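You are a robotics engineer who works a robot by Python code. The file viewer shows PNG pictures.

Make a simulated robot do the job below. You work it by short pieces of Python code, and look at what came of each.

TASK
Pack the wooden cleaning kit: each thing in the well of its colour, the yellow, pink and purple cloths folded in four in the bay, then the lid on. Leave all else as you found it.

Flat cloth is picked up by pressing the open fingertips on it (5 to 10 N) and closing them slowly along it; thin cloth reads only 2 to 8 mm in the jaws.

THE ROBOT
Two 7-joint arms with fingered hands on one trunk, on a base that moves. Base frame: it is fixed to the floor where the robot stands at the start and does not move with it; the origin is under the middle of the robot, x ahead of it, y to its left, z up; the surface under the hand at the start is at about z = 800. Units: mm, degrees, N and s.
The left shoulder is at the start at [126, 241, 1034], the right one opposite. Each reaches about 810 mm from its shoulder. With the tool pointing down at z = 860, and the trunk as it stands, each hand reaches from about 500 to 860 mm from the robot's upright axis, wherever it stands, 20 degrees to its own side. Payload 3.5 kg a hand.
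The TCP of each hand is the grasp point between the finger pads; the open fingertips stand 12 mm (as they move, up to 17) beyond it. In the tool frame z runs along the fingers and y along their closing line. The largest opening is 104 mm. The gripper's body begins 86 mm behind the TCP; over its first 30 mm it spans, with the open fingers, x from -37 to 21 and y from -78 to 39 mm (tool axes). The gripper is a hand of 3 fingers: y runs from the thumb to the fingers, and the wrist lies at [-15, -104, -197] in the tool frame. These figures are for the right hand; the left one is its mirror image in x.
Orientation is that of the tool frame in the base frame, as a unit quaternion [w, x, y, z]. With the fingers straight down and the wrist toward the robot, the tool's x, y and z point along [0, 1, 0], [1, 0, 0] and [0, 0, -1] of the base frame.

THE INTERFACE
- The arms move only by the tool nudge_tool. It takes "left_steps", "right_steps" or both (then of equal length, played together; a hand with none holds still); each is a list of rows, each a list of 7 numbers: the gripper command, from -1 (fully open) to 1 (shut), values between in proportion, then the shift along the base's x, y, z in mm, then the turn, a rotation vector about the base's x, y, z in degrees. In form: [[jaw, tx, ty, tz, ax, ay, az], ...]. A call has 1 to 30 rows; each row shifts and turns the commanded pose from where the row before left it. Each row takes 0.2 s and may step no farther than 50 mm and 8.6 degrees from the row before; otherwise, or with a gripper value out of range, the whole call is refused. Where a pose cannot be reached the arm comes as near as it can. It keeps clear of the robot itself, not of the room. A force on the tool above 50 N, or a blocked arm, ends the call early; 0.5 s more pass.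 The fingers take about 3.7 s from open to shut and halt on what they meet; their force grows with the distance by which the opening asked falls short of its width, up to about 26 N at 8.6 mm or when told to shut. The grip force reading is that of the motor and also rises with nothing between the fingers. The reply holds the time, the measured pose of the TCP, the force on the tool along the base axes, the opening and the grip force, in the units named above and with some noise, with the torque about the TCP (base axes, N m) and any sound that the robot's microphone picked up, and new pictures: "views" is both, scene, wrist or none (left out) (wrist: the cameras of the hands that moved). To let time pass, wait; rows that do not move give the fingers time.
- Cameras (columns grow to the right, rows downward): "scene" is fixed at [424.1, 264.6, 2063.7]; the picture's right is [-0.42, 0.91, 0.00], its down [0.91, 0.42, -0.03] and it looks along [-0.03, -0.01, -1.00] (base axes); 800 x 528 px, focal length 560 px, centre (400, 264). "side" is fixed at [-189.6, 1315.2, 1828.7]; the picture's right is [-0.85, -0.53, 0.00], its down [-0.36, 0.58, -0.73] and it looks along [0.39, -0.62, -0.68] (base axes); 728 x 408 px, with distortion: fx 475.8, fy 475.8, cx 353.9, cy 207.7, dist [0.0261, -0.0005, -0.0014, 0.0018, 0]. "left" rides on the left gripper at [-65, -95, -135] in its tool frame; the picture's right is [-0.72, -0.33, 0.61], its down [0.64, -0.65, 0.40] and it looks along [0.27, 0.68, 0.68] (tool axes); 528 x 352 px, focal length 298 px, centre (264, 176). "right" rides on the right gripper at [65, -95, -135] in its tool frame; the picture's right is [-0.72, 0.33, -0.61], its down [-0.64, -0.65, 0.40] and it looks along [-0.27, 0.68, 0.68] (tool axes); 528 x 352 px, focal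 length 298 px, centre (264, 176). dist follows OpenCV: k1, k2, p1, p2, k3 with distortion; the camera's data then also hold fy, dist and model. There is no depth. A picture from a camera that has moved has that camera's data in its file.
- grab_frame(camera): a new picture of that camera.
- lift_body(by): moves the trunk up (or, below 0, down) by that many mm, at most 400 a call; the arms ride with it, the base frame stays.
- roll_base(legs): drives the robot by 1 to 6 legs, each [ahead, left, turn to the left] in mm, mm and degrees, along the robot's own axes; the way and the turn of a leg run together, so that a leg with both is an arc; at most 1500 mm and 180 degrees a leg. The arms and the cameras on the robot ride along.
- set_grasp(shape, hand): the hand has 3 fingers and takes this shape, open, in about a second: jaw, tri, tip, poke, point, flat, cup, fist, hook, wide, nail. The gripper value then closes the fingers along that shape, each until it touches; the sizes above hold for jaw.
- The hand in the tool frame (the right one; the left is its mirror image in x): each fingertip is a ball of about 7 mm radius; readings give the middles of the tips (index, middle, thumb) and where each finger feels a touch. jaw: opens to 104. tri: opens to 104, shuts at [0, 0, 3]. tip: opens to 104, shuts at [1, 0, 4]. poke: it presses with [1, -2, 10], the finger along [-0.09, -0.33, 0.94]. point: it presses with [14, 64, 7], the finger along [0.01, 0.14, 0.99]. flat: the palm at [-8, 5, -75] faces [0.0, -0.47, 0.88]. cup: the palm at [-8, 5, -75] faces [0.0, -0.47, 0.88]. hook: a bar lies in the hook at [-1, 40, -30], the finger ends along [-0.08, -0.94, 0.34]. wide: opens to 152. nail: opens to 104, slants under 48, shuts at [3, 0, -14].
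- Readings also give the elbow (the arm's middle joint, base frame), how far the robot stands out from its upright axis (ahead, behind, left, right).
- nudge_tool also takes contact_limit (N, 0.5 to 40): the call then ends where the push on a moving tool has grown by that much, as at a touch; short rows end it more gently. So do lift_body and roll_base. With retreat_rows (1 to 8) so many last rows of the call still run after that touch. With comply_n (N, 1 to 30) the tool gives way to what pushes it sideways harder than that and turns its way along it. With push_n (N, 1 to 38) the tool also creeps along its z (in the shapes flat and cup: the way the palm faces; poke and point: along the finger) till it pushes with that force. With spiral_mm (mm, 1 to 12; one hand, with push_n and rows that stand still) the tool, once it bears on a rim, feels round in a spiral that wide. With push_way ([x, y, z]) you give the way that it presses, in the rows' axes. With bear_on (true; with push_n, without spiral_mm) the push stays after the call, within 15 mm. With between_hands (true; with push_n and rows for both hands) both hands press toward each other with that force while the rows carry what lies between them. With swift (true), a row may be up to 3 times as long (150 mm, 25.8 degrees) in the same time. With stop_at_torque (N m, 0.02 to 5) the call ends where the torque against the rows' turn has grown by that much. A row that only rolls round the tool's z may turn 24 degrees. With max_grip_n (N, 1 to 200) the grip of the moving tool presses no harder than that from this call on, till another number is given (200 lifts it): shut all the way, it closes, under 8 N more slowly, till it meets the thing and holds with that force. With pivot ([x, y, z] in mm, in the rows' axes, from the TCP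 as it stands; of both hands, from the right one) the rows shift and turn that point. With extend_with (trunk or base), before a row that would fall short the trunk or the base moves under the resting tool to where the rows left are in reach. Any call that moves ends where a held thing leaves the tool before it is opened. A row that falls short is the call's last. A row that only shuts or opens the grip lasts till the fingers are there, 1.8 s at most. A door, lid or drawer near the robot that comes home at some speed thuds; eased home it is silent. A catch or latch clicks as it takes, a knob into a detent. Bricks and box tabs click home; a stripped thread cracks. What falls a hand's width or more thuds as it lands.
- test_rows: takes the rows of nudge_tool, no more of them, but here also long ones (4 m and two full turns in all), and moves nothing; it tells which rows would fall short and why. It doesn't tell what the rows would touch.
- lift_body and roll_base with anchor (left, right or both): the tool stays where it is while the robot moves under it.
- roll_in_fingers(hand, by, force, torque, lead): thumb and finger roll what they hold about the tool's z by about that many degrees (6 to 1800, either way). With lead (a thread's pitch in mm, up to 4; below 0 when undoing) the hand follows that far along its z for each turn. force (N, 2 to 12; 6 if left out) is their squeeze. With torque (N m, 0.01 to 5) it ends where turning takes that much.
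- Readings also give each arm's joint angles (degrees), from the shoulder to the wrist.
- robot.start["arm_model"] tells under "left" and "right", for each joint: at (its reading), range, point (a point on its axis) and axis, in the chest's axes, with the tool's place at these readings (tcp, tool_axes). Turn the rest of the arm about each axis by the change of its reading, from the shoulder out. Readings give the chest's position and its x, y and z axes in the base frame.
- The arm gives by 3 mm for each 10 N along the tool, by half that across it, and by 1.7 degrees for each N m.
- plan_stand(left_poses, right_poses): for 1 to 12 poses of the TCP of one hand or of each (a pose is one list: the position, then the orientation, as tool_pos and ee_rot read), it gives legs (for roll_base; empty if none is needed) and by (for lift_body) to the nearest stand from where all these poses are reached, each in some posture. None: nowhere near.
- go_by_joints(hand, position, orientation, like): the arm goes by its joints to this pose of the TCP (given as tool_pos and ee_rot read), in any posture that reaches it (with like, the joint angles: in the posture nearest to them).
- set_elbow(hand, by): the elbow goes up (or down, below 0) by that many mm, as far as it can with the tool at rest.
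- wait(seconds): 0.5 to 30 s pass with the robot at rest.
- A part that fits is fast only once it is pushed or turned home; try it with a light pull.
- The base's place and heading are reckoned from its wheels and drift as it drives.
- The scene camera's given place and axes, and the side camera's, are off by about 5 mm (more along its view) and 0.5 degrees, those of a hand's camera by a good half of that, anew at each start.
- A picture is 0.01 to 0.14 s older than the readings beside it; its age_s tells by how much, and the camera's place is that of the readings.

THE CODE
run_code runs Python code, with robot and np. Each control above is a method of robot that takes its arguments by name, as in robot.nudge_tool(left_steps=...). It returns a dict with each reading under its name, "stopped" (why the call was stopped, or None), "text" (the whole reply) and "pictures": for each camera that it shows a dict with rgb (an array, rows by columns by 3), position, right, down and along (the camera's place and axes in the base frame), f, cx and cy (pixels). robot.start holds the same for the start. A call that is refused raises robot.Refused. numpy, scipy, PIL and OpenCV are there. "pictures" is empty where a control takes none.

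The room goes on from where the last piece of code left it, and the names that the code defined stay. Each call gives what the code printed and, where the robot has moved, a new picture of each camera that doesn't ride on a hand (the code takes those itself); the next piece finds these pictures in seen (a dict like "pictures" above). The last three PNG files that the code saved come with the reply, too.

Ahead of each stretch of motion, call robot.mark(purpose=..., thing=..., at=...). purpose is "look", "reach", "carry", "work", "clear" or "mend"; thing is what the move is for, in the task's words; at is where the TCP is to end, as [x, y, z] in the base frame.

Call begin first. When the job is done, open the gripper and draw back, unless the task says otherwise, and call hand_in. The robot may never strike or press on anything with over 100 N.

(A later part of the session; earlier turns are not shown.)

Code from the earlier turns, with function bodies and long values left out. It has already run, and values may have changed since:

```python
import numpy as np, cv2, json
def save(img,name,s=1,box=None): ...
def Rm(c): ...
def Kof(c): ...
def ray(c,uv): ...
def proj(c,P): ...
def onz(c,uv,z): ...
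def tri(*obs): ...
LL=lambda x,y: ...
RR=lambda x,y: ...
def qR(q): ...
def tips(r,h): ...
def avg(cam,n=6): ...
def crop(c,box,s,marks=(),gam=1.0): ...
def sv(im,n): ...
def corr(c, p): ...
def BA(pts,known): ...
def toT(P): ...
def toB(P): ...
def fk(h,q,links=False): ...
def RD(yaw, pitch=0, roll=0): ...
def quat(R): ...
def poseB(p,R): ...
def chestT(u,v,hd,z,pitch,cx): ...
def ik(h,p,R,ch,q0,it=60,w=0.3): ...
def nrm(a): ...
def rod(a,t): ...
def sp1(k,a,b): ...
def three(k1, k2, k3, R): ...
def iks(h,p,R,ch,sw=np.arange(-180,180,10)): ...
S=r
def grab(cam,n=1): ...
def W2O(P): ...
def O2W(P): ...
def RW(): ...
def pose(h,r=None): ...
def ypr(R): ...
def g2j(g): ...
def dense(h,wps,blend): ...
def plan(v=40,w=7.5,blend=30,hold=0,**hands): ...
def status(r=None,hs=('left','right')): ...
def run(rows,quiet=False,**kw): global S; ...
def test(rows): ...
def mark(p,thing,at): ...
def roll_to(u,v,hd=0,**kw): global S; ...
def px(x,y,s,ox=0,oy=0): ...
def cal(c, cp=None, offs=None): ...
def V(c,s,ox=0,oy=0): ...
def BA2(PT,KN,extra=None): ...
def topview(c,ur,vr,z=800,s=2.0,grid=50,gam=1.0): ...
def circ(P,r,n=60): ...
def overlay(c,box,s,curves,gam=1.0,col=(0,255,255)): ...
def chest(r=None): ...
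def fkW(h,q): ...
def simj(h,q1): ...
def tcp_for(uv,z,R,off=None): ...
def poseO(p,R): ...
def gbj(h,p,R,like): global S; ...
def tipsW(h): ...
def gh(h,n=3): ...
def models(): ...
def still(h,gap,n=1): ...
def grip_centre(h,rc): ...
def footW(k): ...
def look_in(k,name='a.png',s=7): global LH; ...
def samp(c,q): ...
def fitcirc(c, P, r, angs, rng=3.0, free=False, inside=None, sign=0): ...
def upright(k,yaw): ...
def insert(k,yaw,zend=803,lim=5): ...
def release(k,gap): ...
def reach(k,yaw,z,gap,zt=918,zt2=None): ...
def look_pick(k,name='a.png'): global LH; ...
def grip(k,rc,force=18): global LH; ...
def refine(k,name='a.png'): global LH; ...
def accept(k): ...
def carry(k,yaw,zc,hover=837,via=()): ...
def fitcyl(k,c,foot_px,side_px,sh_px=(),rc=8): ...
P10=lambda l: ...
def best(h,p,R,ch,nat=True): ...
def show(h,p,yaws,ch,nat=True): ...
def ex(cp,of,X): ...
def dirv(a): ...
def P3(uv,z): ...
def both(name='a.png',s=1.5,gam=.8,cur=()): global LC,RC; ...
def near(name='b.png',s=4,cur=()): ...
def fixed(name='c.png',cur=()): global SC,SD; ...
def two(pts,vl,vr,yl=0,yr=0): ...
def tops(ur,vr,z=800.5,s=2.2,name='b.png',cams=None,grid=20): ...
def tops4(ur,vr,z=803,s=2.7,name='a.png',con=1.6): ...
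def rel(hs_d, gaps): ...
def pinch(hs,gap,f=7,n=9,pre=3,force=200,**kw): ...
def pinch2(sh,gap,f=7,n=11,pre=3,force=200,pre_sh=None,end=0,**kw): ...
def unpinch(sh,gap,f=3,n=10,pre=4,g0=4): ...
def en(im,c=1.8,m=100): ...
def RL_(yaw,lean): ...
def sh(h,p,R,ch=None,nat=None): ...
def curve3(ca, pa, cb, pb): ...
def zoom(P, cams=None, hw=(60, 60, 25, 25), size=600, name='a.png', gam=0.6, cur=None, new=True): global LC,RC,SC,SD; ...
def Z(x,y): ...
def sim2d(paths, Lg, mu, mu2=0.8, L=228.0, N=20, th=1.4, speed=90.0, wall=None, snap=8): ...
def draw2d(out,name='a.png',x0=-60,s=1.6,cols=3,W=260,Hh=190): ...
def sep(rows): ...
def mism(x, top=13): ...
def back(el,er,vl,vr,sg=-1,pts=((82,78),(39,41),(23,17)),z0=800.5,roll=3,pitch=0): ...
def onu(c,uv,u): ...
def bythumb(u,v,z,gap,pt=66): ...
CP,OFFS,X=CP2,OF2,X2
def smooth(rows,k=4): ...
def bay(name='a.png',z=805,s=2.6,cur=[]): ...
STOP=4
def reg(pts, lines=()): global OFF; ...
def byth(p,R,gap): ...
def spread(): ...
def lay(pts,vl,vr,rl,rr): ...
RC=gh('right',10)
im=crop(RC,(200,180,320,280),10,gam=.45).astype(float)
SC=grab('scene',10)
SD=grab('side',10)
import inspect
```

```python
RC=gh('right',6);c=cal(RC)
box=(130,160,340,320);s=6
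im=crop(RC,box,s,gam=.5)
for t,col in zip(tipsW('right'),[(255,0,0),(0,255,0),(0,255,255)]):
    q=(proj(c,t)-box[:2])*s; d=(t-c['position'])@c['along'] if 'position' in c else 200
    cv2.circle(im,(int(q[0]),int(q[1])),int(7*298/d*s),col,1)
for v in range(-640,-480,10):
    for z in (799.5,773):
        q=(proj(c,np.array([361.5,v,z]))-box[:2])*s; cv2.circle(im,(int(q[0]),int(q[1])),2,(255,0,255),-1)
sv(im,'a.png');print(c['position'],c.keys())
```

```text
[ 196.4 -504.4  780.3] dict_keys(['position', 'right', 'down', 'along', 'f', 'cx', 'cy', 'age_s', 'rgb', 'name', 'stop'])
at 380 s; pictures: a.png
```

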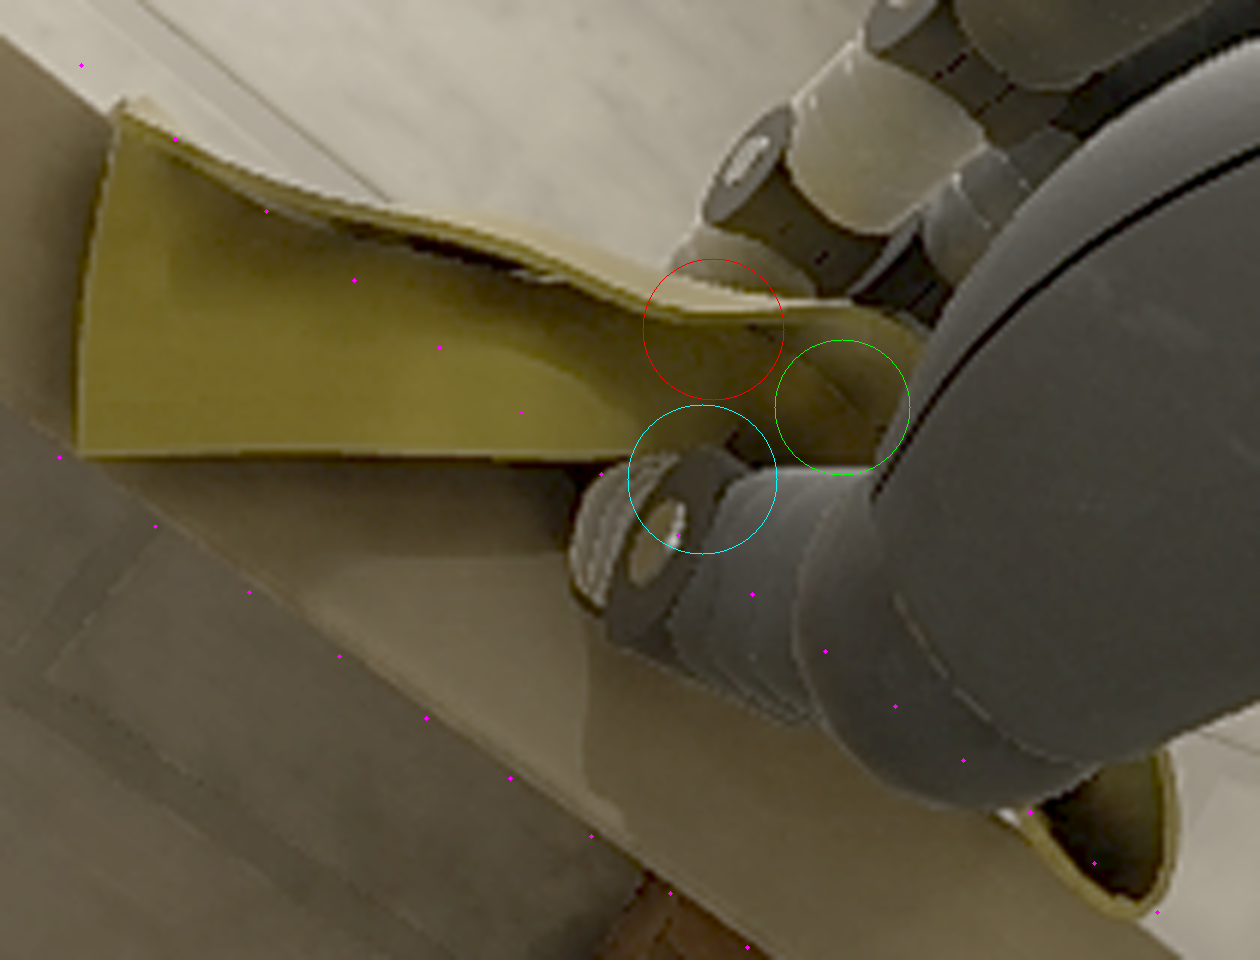

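```python
mark('carry','yellow cloth',(575,-450,1125))
run({'right_steps':[[1,0,0,0,0,0,0]]},max_grip_n=18)
print(S['right_fingertips'])
rows=plan(right=[((358,-566,822),RD(0,62),0),((368,-566,836),RD(0,55),0)],v=14,w=5)
print(np.array(rows['right_steps']).round(1))
run(rows)
zoom((368,-566,825),hw=(60,110,35,35),size=600,name='a.png')
```

```text
right [ 355.  -566.1  809.8] ypr [ 0.2 64.9 -0.3] gap 8.6 grip 18.0 F [-0.7  0.4  2.5] q [2, 46, -87, 86, -100, -98, 139] el [ 130. -738. 1030.]
  t 380.5 stopped: None ['left_mean force: [0.46, -0.26, -0.33]', 'right_mean force: [-0.36, 0.11, 2.38]', 'right_touch: [-, -, [4.8, -10.4, 10.7]]', "right joints allow a turn about the tool's z of: [50.0, -110.0]"]
[[6.7, 7.9, 2.7], [-10.0, 7.9, 1.3], [0.9, -7.3, 0.9]]
[[ 1.   1.2  0.7  5.7 -0.5  1.2  0. ]
 [ 1.   3.7  1.9  9.8 -1.3  2.8  0. ]
 [ 1.   5.1  2.5  8.3 -1.8  3.7  0. ]
 [ 1.   1.6  0.8  2.5 -0.6  1.1  0. ]]
right [ 369.6 -566.1  836.2] ypr [-0.  55.1  0.1] gap 6.1 grip 18.4 F [2.2 0.2 2.1] q [3, 55, -86, 105, -92, -89, 131] el [ 136. -774. 1066.]
  t 381.9 stopped: None ["right joints allow a turn about the tool's z of: [180.0, -100.0]"]
at 382 s; pictures: scene, side, a.png
```

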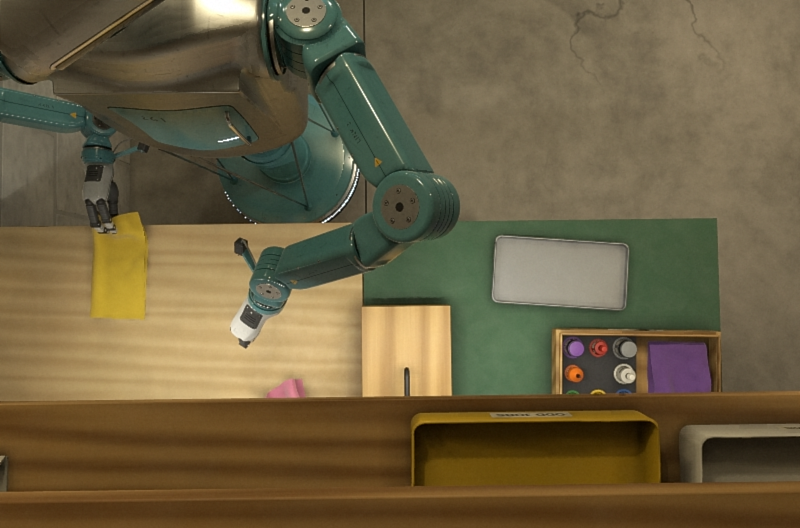

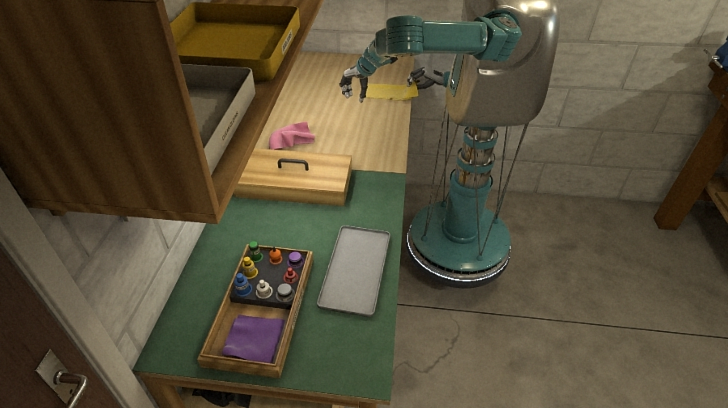

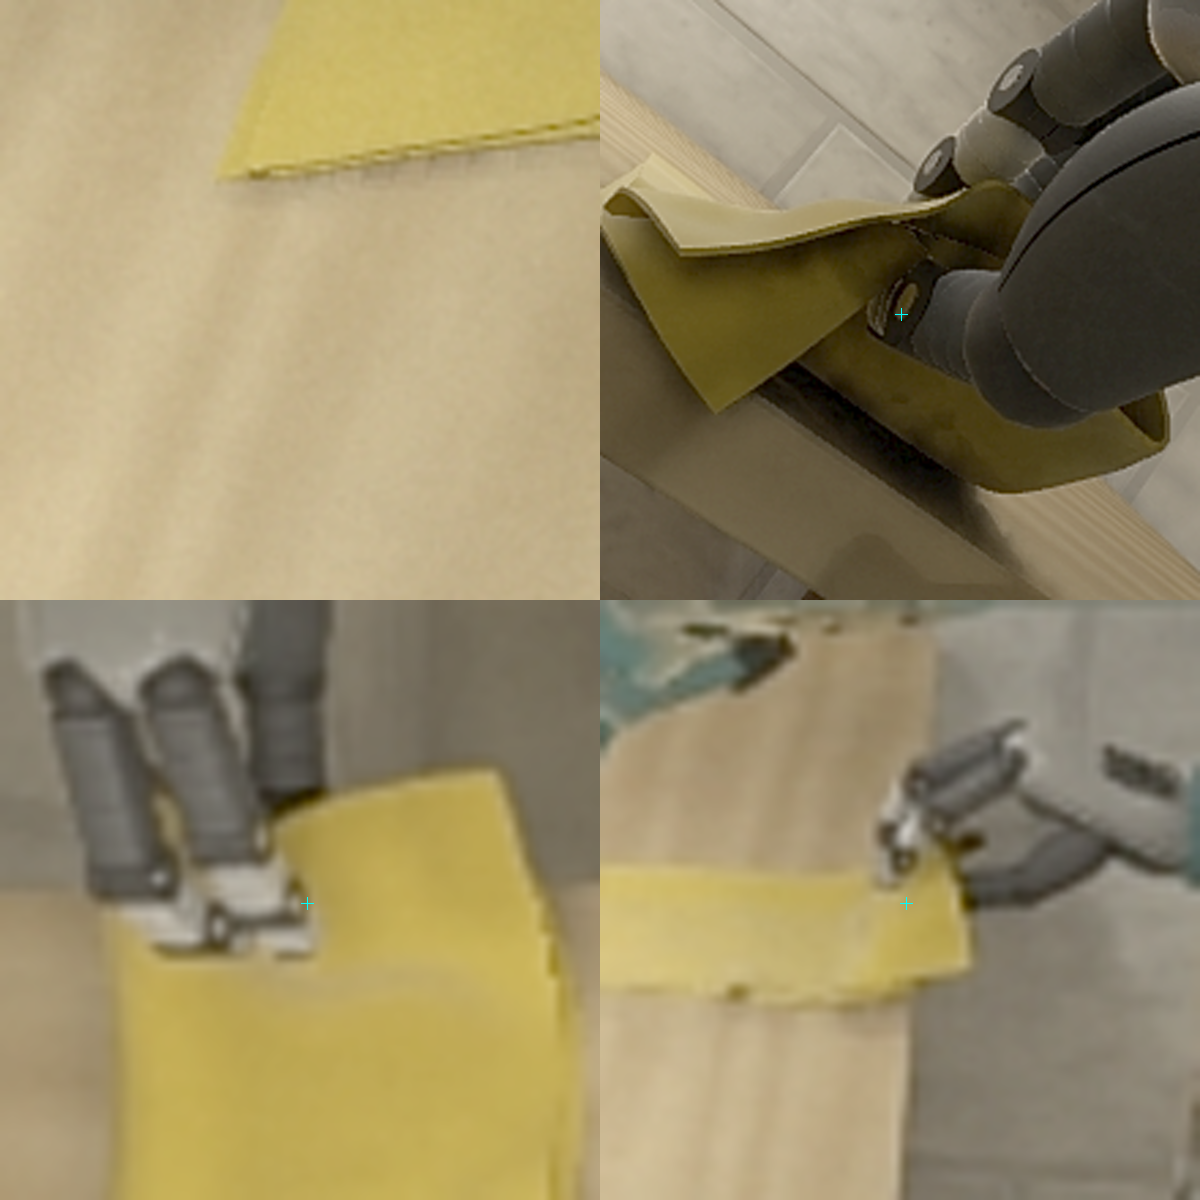

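```python
RC=gh('right',8);c=cal(RC)
box=(120,160,350,340);s=5.5
im=crop(RC,box,s,gam=.45)
for t,col in zip(tipsW('right'),[(255,0,0),(0,255,0),(0,255,255)]):
    q=(proj(c,t)-box[:2])*s; d=(t-c['position'])@c['along']
    cv2.circle(im,(int(q[0]),int(q[1])),int(7*298/d*s),col,1)
sv(im,'a.png');print(S['right_fingertips'])
```

```text
[[6.2, 7.1, 2.2], [-9.7, 6.1, 1.6], [0.8, -7.2, 1.9]]
at 382 s; pictures: a.png
```

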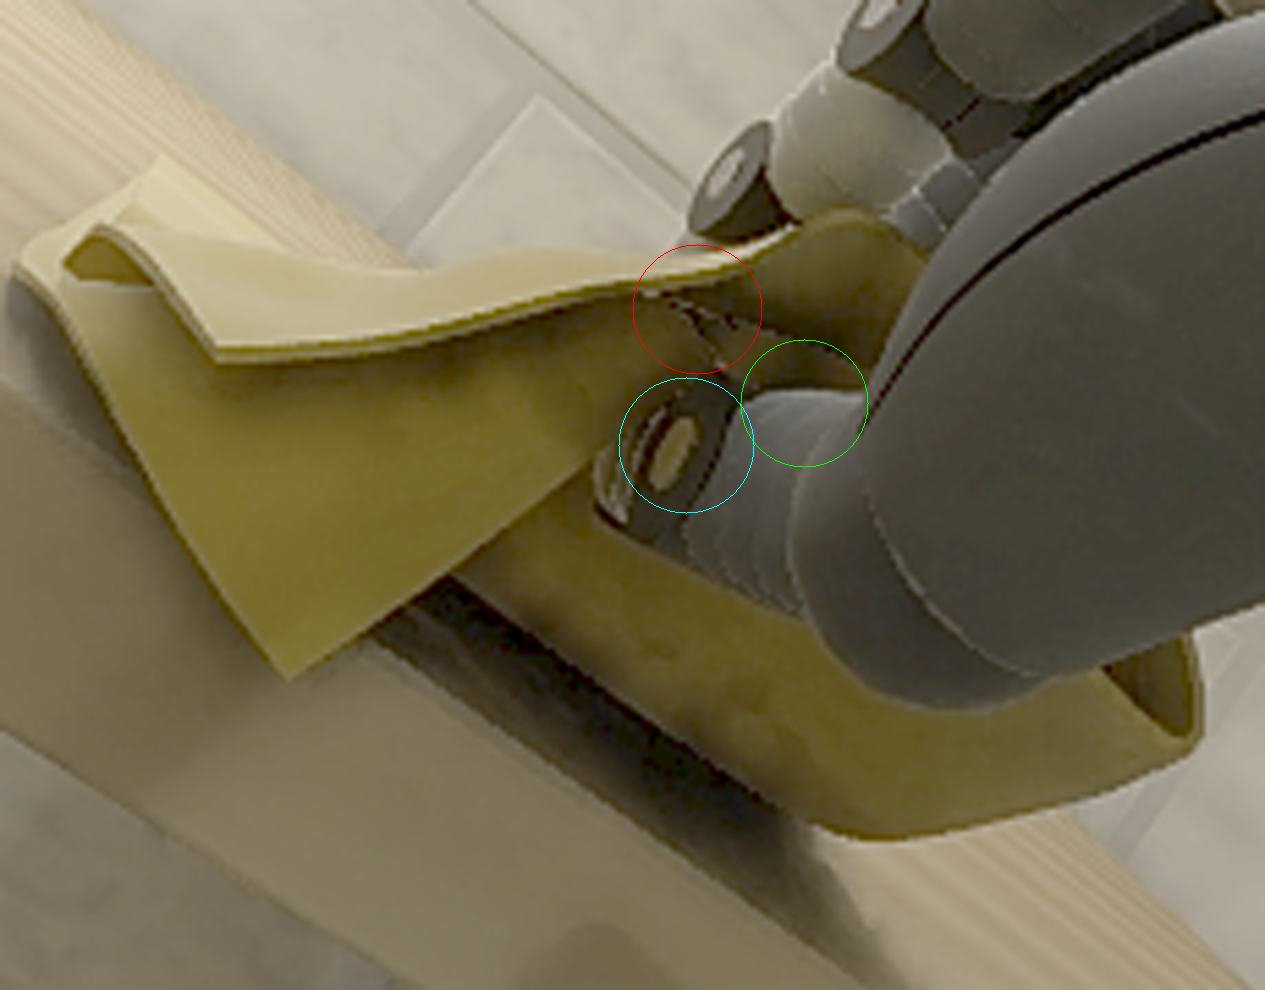

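```python
rows=smooth(plan(right=[((412,-562,868),RD(0,24),0),((497,-536,945),RD(0,2),0),((575,-470,1070),RD(0,0),0),((575,-450,1125),RD(0,0),0)],v=30,w=7),3)
print(len(rows['right_steps']));print(test(rows) if 'test' in globals() else '')
```

```text
19
every row is in reach
right fingertips at the last pose, as now bent (base frame): [[719.0, -137.0, 1122.0], [726.0, -152.0, 1123.0], [709.0, -148.0, 1123.0]]
at 382 s; pictures: scene, side
```

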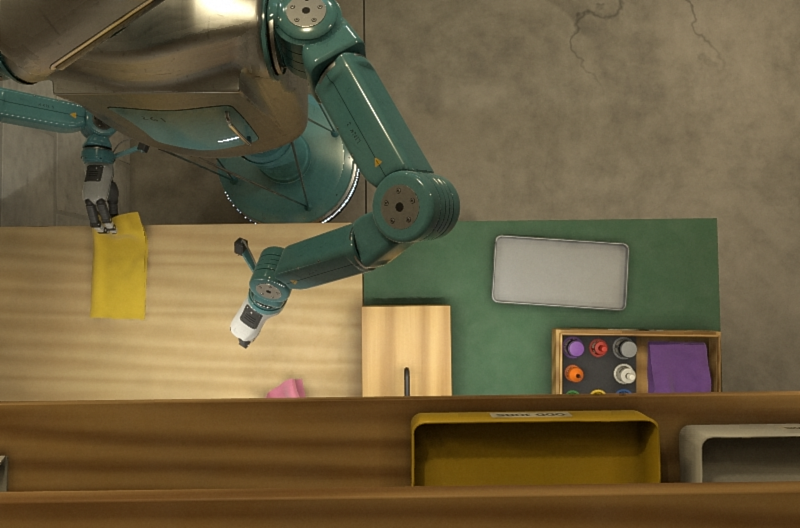

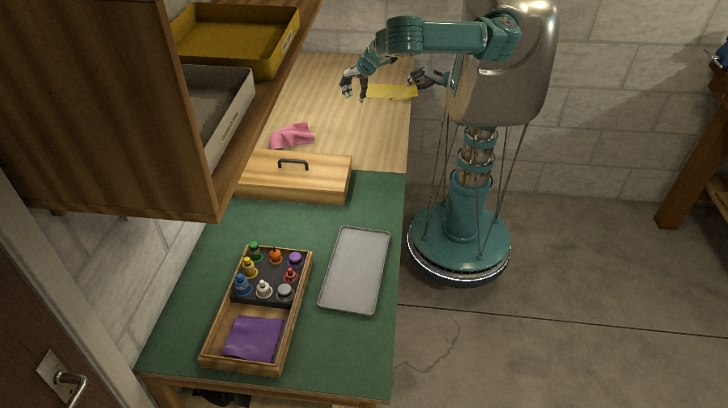

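```python
run(rows)
both('a.png',1.4)
zoom((575,-450,1000),hw=(130,170,60,60),size=600,name='b.png',new=True,cur=[])
```

```text
right [ 574.9 -449.9 1124.9] ypr [ 0.1 -0.1  0.4] gap 5.4 grip 18.1 F [ 0.4  0.  -0.6] q [77, 36, -56, 119, 51, -104, 64] el [ 390. -702. 1196.]
  t 385.9 stopped: None ["right joints allow a turn about the tool's z of: [140.0, -210.0]"]
at 387 s; pictures: scene, side, a.png, b.png
```

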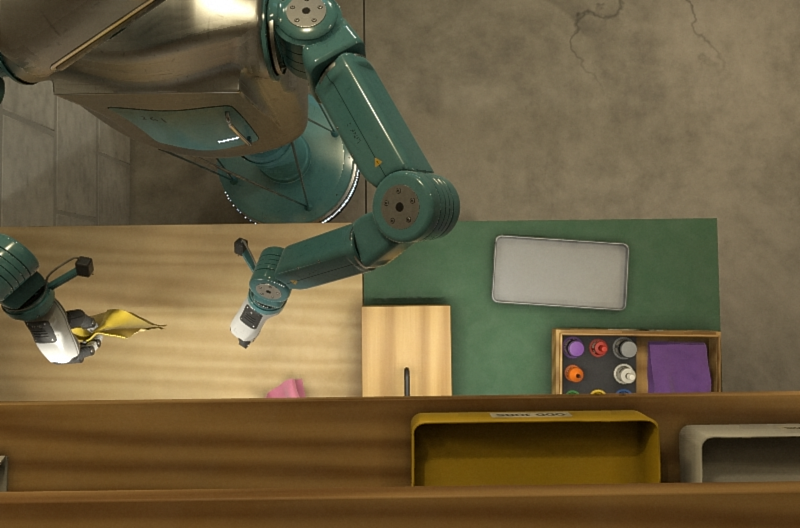

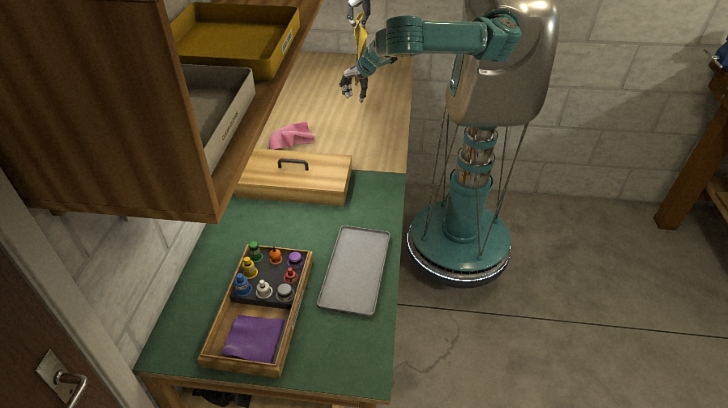

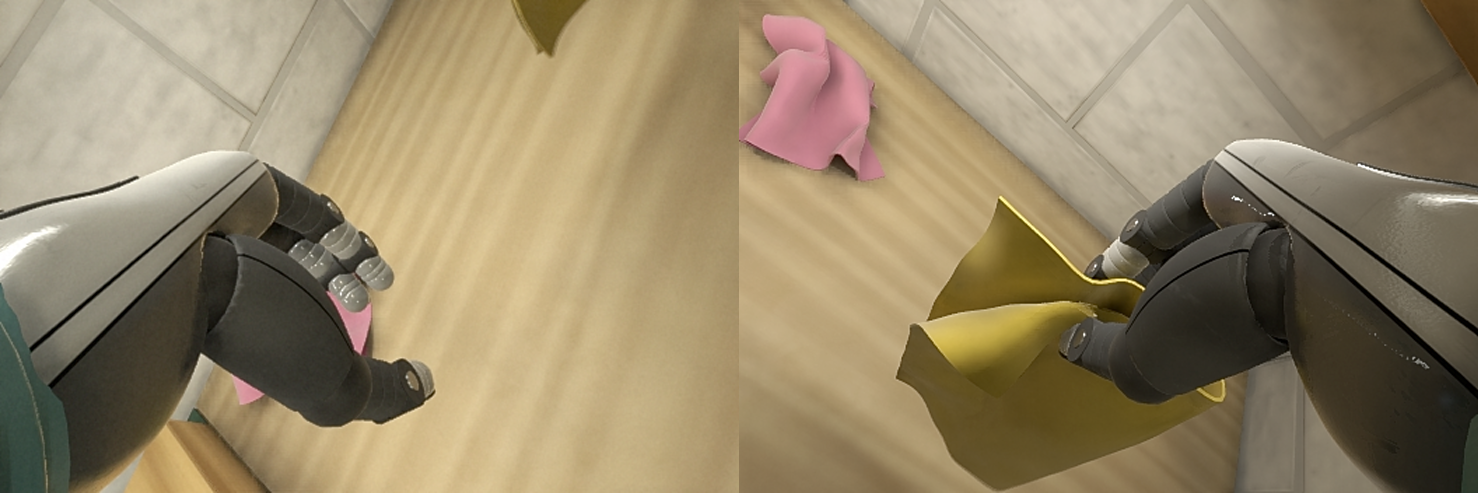

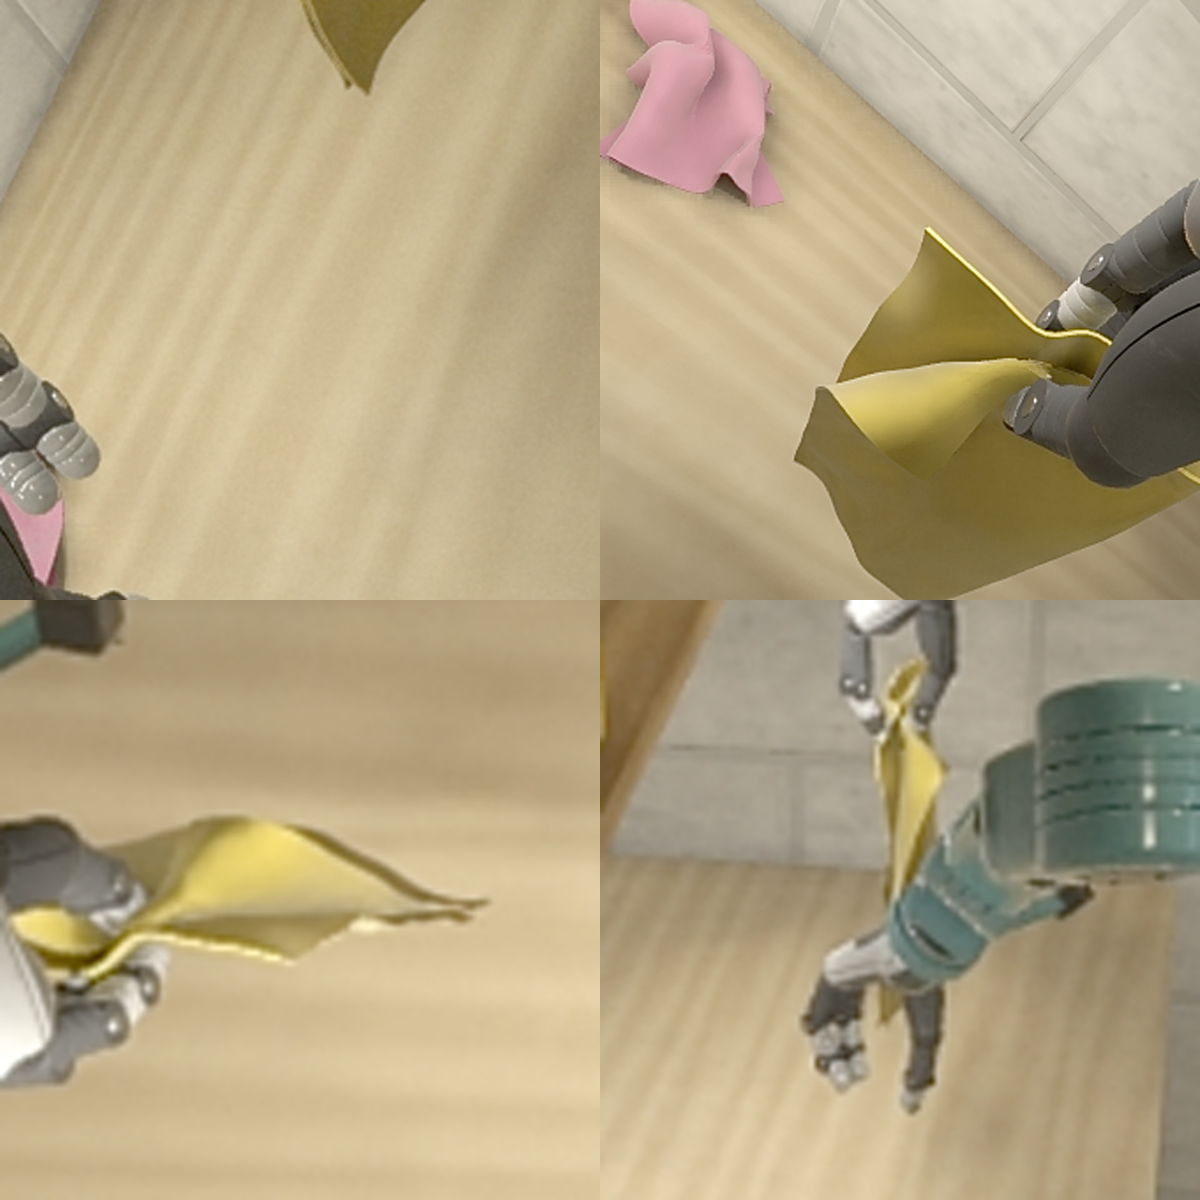

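```python
mark('carry','yellow cloth',(585,640,1125))
roll_to(100,780);STOP+=1;OFFS[STOP]=OFFS[STOP-1].copy()
print({k:np.round(v,1) for k,v in X.items()}); print(OFFS)
both('a.png',1.5)
```

```text
base [ 78.2 774.8   0. ] 1.9496995836478366
left [545.9 884.  974.7] ypr [-33.5   0.3  -0.3] gap 38.2 grip 0.1 F [ 1.2  0.2 -0.1] q [112, 33, -129, 115, 48, -35, 72] el [ 376. 1175. 1320.]
right [ 568.3  644.7 1125.2] ypr [ 1.8 -0.1  0.4] gap 5.4 grip 17.3 F [0.2 1.3 0.3] q [77, 37, -56, 119, 51, -104, 64] el [ 391.  386. 1196.]
  t 392.6 stopped: None []
{'w purple': array([645. , 437.3, 827.8]), 'w red': array([647.2, 493. , 827.8]), 'w grey': array([648.3, 549.7, 827.8]), 'w orange': array([701.4, 436.2, 827.8]), 'w white': array([704.9, 547.5, 827.8]), 'w yellow': array([758.6, 490.7, 827.8]), 'w blue': array([760.5, 547. , 827.8]), 'w green': array([757.6, 434.6, 827.8]), 'blue': array([467.1, 304.7, 884.2]), 'red': array([522.3, 316.9, 861.8]), 'purple': array([483.2, 393.9, 850. ]), 'grey': array([455.6, 464.3, 852.2]), 'white': array([518.2, 452.4, 869.3]), 'yellow': array([530.2, 515.4, 881.1]), 'orange': array([459.5, 522.2, 873.6]), 'green': array([425.1, 369. , 881.1]), 'lid t fr': array([549.6, -20.9, 861.1]), 'lid t fl': array([549.2, 166.6, 858. ]), 'lid t bl': array([911.1, 165.5, 857.9]), 'lid t br': array([910.2, -20.1, 859.2]), 'lid b fl': array([549.4, 166.6, 800.4]), 'purple c': array([ 648.7, -271.4,  799. ]), 'purple c2': array([ 525.3, -446.3,  798.7]), 'yellow tip': array([ 517.3, -159.7,  828.8]), 'yellow c': array([ 653.5, -155.7,  818.3]), 'table fl': array([362.8, 777.6, 802.3]), 'lip fr': array([613.9, 407.7, 841.5]), 'box fr': array([605.6, 401.2, 833.7]), 'lab nr': array([726.2, 622.2, 803.4]), 'lab fr': array([747.6, 621.6, 804.1]), 'lab nl':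 array([727.7, 702.6, 803.5]), 'lab fl': array([750.1, 701.7, 803.2]), 'box fl': array([614.5, 759.4, 833.8]), 'box fl b': array([614.4, 759. , 799.6]), 'box bl': array([804.2, 755.6, 833.1]), 'lip fl': array([620.3, 751.6, 842.9]), 'lip bl': array([796.5, 748.6, 841.8]), 'foam bl': array([788.5, 574.5, 828.7])}
{0: array([0., 0., 0.]), 1: array([ 0.4, -0.7,  0. ]), 2: array([-6.3,  4.7,  0.5]), 3: array([-2.6,  2.5,  0.5]), 4: array([1.2, 2.1, 1.5]), 5: array([1.2, 2.1, 1.5])}
at 393 s; pictures: scene, side, a.png
```

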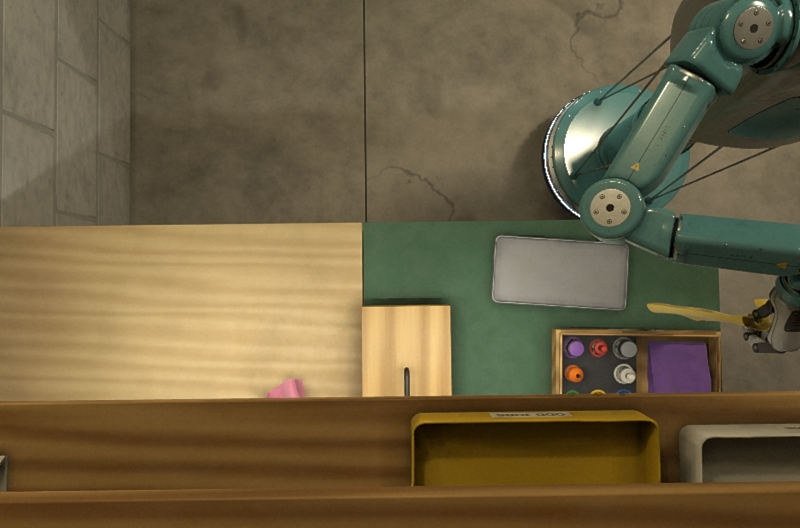

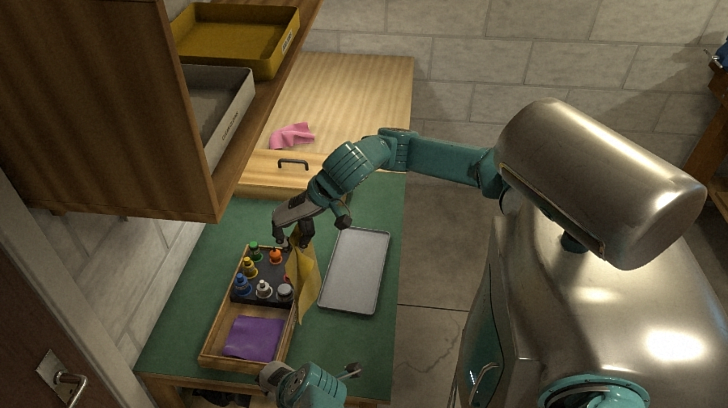

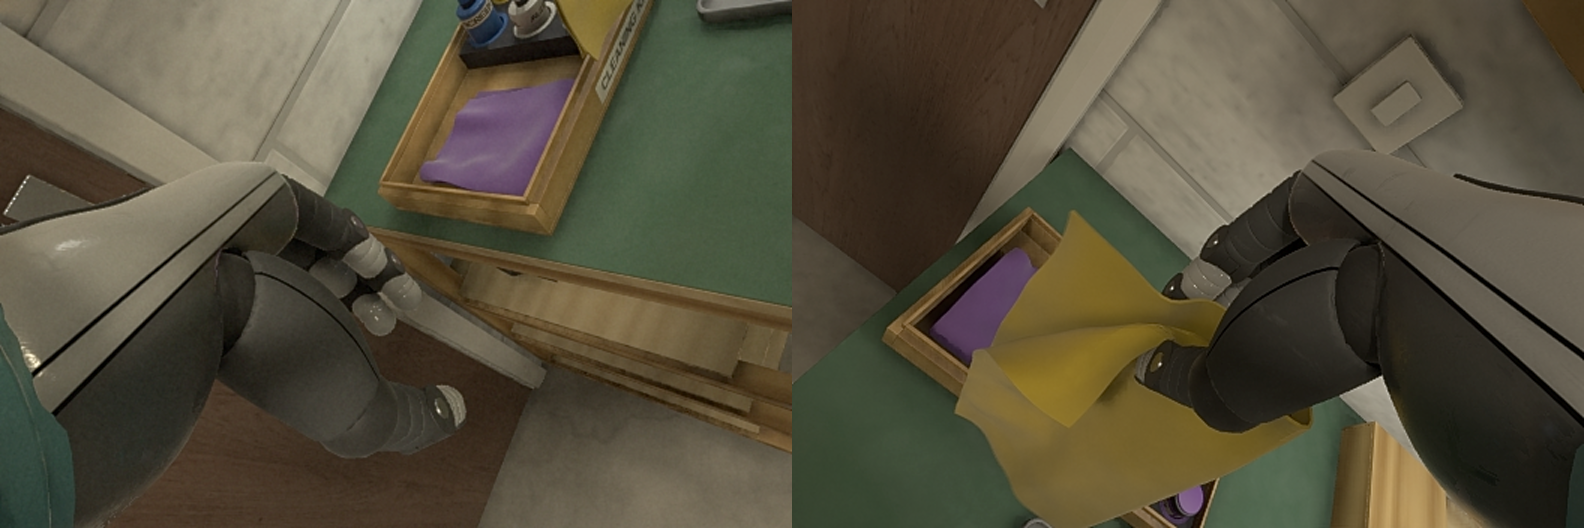

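```python
LC,RC=gh('left',6),gh('right',6)
K=['box fl','box fl b','box bl','lip fl','lip bl','foam bl']
def mk(c,box,s):
    return crop(c,box,s,[proj(cal(c),X[k]) for k in K],gam=.6)
sv(mk(LC,(240,0,440,170),6),'a.png');sv(mk(RC,(50,120,210,280),6),'b.png')
for k in K: print(k,proj(cal(LC),X[k]),proj(cal(RC),X[k]))
```

```text
box fl [349.6 147.6] [ 63.3 212.1]
box fl b [361.6 160.4] [ 59.6 220.8]
box bl [247.8 131.8] [156.9 133.6]
lip fl [344.4 137.3] [ 73.7 210.4]
lip bl [249.1 125.5] [159.3 136.4]
foam bl [301.7  39.8] [230.4 209. ]
at 394 s; pictures: a.png, b.png
```

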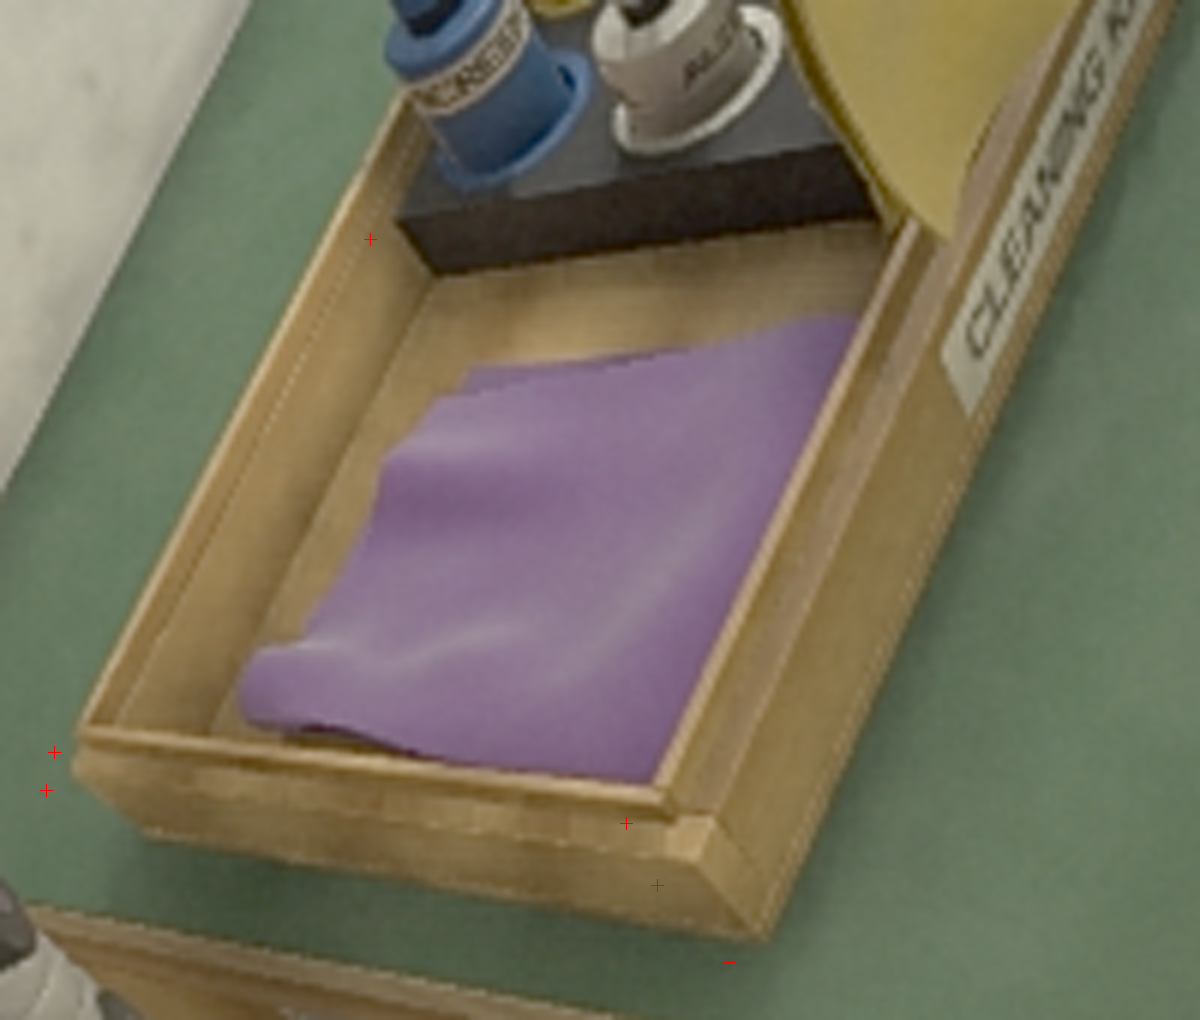

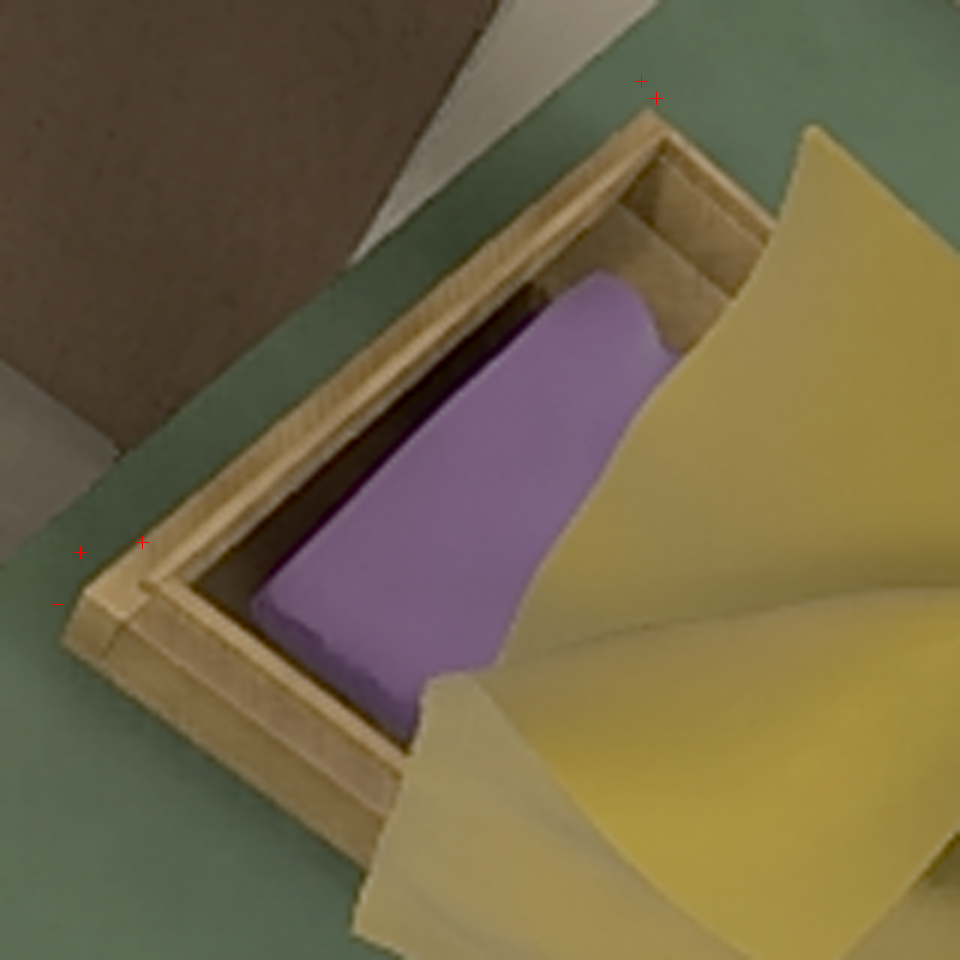

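```python
l=V(LC,6,240,0);r=V(RC,6,50,120)
reg([(*l(698,861),X['box fl']),(*l(766,941),X['box fl b']),(*l(72,768),X['box bl']),(*l(668,802),X['lip fl']),(*l(78,733),X['lip bl']),(*l(397,219),X['foam bl']),
     (*r(86,592),X['box fl']),(*r(63,641),X['box fl b']),(*r(650,108),X['box bl']),(*r(145,583),X['lip fl'])])
status()
zoom((570,645,1000),hw=(130,176,75,70),size=600,name='a.png',cur=[])
```

```text
[ -6.4  -2.8   1.3 950. ] [-0.4 -0.2  0.2 -0.3 -0.3  0.7 -0.8 -1.2  0.4 -0.2 -0.1 -0.8 -0.7 -0.1 -0.6  0.2 -0.6  0.4  0.3 -0.5 -0.5 -0.3 -0.1  0. ]
left [551.3 890.  974.7] ypr [-33.3   0.3  -0.3] gap 38.2 grip 0.1 F [ 1.2  0.2 -0.1] q [112, 33, -129, 115, 48, -35, 72] el [ 381. 1180. 1320.]
right [ 574.3  650.8 1125.2] ypr [ 1.9 -0.1  0.4] gap 5.4 grip 17.3 F [0.2 1.3 0.3] q [77, 37, -56, 119, 51, -104, 64] el [ 398.  392. 1196.]
  t 392.6 stopped: None []
at 394 s; pictures: a.png
```

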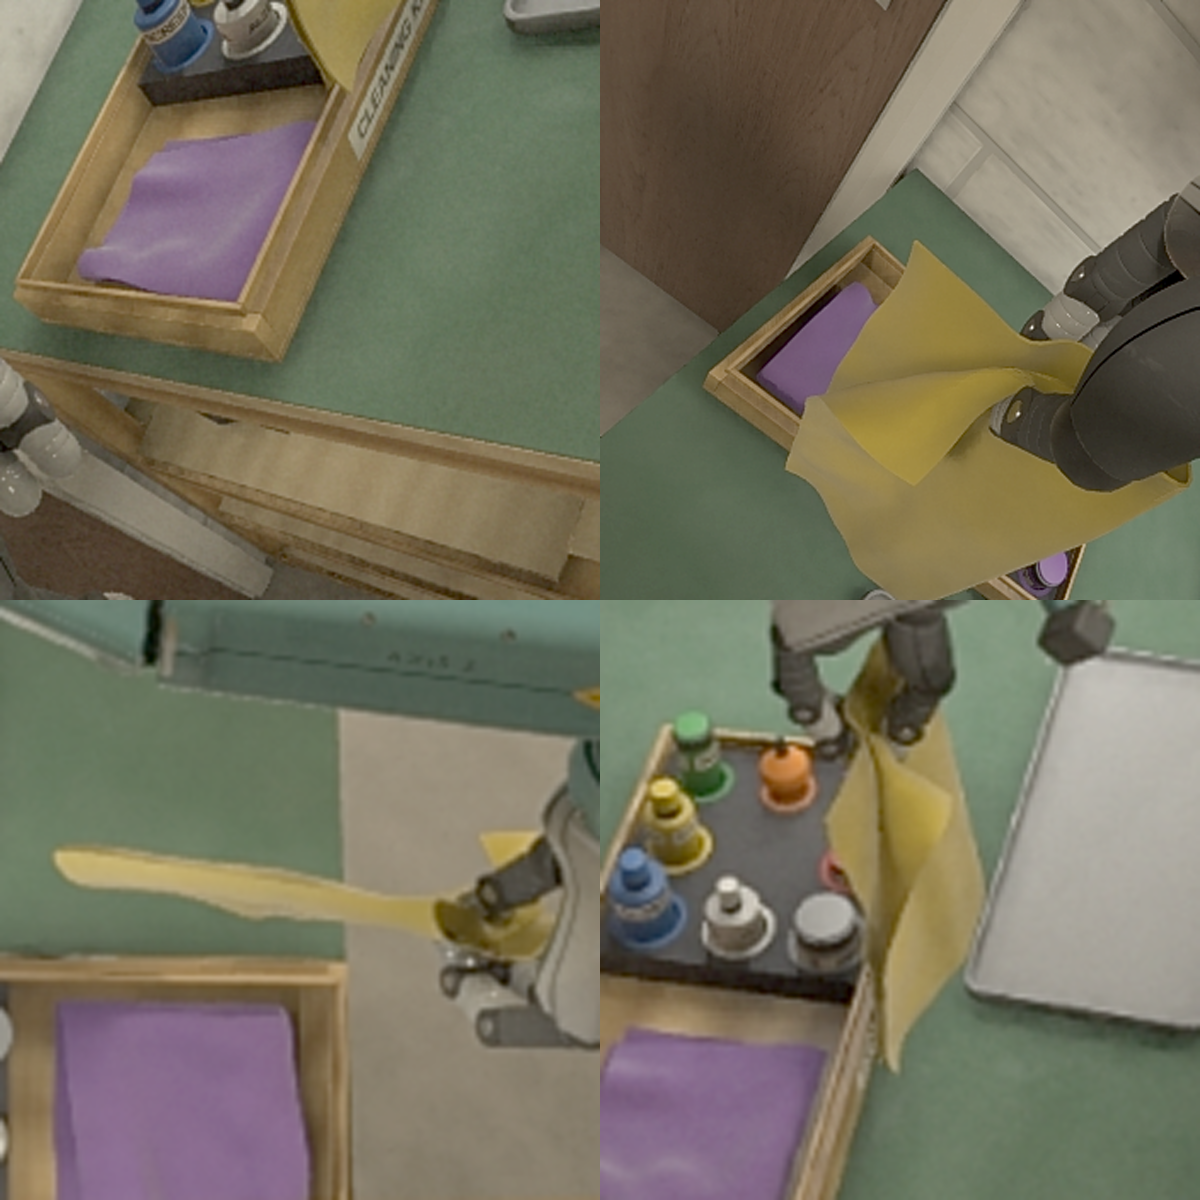

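```python
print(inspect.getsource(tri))
print('bl',tri([Z(357,90),Z(787,468),Z(895,1072)]))
print('br',tri([Z(55,862),Z(985,895)]))
print('flap',tri([Z(915,484),Z(950,800),Z(480,832)]))
print('top l',tri([Z(917,241),Z(828,820)]))
print('tube top',tri([Z(1190,478),Z(435,905)]))
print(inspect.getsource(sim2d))
```

```text
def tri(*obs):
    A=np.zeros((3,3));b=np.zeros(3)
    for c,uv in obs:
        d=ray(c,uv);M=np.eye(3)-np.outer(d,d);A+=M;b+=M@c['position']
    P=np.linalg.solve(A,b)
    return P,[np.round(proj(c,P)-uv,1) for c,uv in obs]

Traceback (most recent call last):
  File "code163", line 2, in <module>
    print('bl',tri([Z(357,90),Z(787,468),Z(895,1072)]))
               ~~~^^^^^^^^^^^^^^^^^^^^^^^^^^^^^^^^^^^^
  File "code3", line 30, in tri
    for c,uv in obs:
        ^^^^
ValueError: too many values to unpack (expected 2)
at 394 s; pictures: none, as the robot has not moved
```

```python
print('bl',tri(Z(357,90),Z(787,468),Z(895,1072)))
print('br',tri(Z(55,862),Z(985,895)))
print('flap',tri(Z(915,484),Z(950,800),Z(480,832)))
print('top l',tri(Z(917,241),Z(828,820)))
print('tube top',tri(Z(1190,478),Z(435,905)))
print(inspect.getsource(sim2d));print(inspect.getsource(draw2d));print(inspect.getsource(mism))
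```

```text
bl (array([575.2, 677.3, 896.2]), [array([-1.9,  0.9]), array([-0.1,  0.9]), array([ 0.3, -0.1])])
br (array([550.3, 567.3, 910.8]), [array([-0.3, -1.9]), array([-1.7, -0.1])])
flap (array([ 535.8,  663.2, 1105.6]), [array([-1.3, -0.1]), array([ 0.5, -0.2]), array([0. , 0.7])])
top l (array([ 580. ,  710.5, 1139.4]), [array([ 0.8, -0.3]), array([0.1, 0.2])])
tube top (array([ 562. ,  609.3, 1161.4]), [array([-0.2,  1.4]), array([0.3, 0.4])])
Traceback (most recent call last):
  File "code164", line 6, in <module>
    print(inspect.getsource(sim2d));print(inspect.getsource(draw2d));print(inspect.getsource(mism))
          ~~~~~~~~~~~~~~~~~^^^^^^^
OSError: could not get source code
at 394 s; pictures: none, as the robot has not moved
```

```python
import linecache,dis,time
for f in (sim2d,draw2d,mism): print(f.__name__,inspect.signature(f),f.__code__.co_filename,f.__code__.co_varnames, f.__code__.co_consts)
def ymask(c):
    h=cv2.cvtColor(c['rgb'],cv2.COLOR_RGB2HSV);return (h[...,0]>20)&(h[...,0]<32)&(h[...,1]>110)&(h[...,2]>90)
for i in range(5):
    c=grab('scene');m=ymask(c)[295:325,635:740];ys,xs=np.nonzero(m);print(xs.min()+635,ys[xs<xs.min()+3].mean()+295);time.sleep(.13)
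```

```text
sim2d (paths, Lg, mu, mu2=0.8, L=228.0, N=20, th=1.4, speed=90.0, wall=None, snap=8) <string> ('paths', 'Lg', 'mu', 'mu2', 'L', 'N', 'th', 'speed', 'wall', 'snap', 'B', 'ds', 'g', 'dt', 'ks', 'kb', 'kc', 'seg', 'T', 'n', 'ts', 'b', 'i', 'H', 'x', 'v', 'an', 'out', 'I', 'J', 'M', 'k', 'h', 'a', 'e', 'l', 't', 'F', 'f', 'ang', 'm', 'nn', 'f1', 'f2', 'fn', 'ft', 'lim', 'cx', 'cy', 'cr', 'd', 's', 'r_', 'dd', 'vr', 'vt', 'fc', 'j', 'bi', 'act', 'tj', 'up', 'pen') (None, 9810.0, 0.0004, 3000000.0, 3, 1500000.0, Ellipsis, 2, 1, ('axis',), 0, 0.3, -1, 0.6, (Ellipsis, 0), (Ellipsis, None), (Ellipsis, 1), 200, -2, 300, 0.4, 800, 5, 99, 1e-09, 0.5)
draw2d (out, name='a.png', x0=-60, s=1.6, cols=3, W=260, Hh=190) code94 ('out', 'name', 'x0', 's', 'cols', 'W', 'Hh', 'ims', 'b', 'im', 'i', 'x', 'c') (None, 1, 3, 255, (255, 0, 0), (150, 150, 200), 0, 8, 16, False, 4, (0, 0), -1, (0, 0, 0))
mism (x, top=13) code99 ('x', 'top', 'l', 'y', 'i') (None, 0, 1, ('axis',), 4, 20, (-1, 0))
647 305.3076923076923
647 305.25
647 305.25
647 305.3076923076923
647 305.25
at 394 s; pictures: none, as the robot has not moved
```

```python
rows=smooth(plan(right=[([756,680,1078],RD(17,20,9))],v=24));t=test(rows);print(len(rows['right_steps']),t)
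if 'short' not in t:
    mark('carry','yellow cloth',[756,680,1078]);run(rows)
zoom([765,670,900],hw=(170,140,70,75),size=600,cur=[])
```

```text
13 every row is in reach
right fingertips at the last pose, as now bent (base frame): [[375.0, 949.0, 1079.0], [385.0, 936.0, 1076.0], [369.0, 935.0, 1075.0]]
right [ 756.4  678.7 1077.5] ypr [17.1 19.9  9. ] gap 4.7 grip 18.0 F [ 1.1 -0.7  1.2] q [69, 31, -56, 83, 45, -52, 32] el [ 400.  419. 1158.]
  t 397.3 stopped: None ["right joints allow a turn about the tool's z of: [110.0, -70.0]"]
at 398 s; pictures: scene, side, a.png
```

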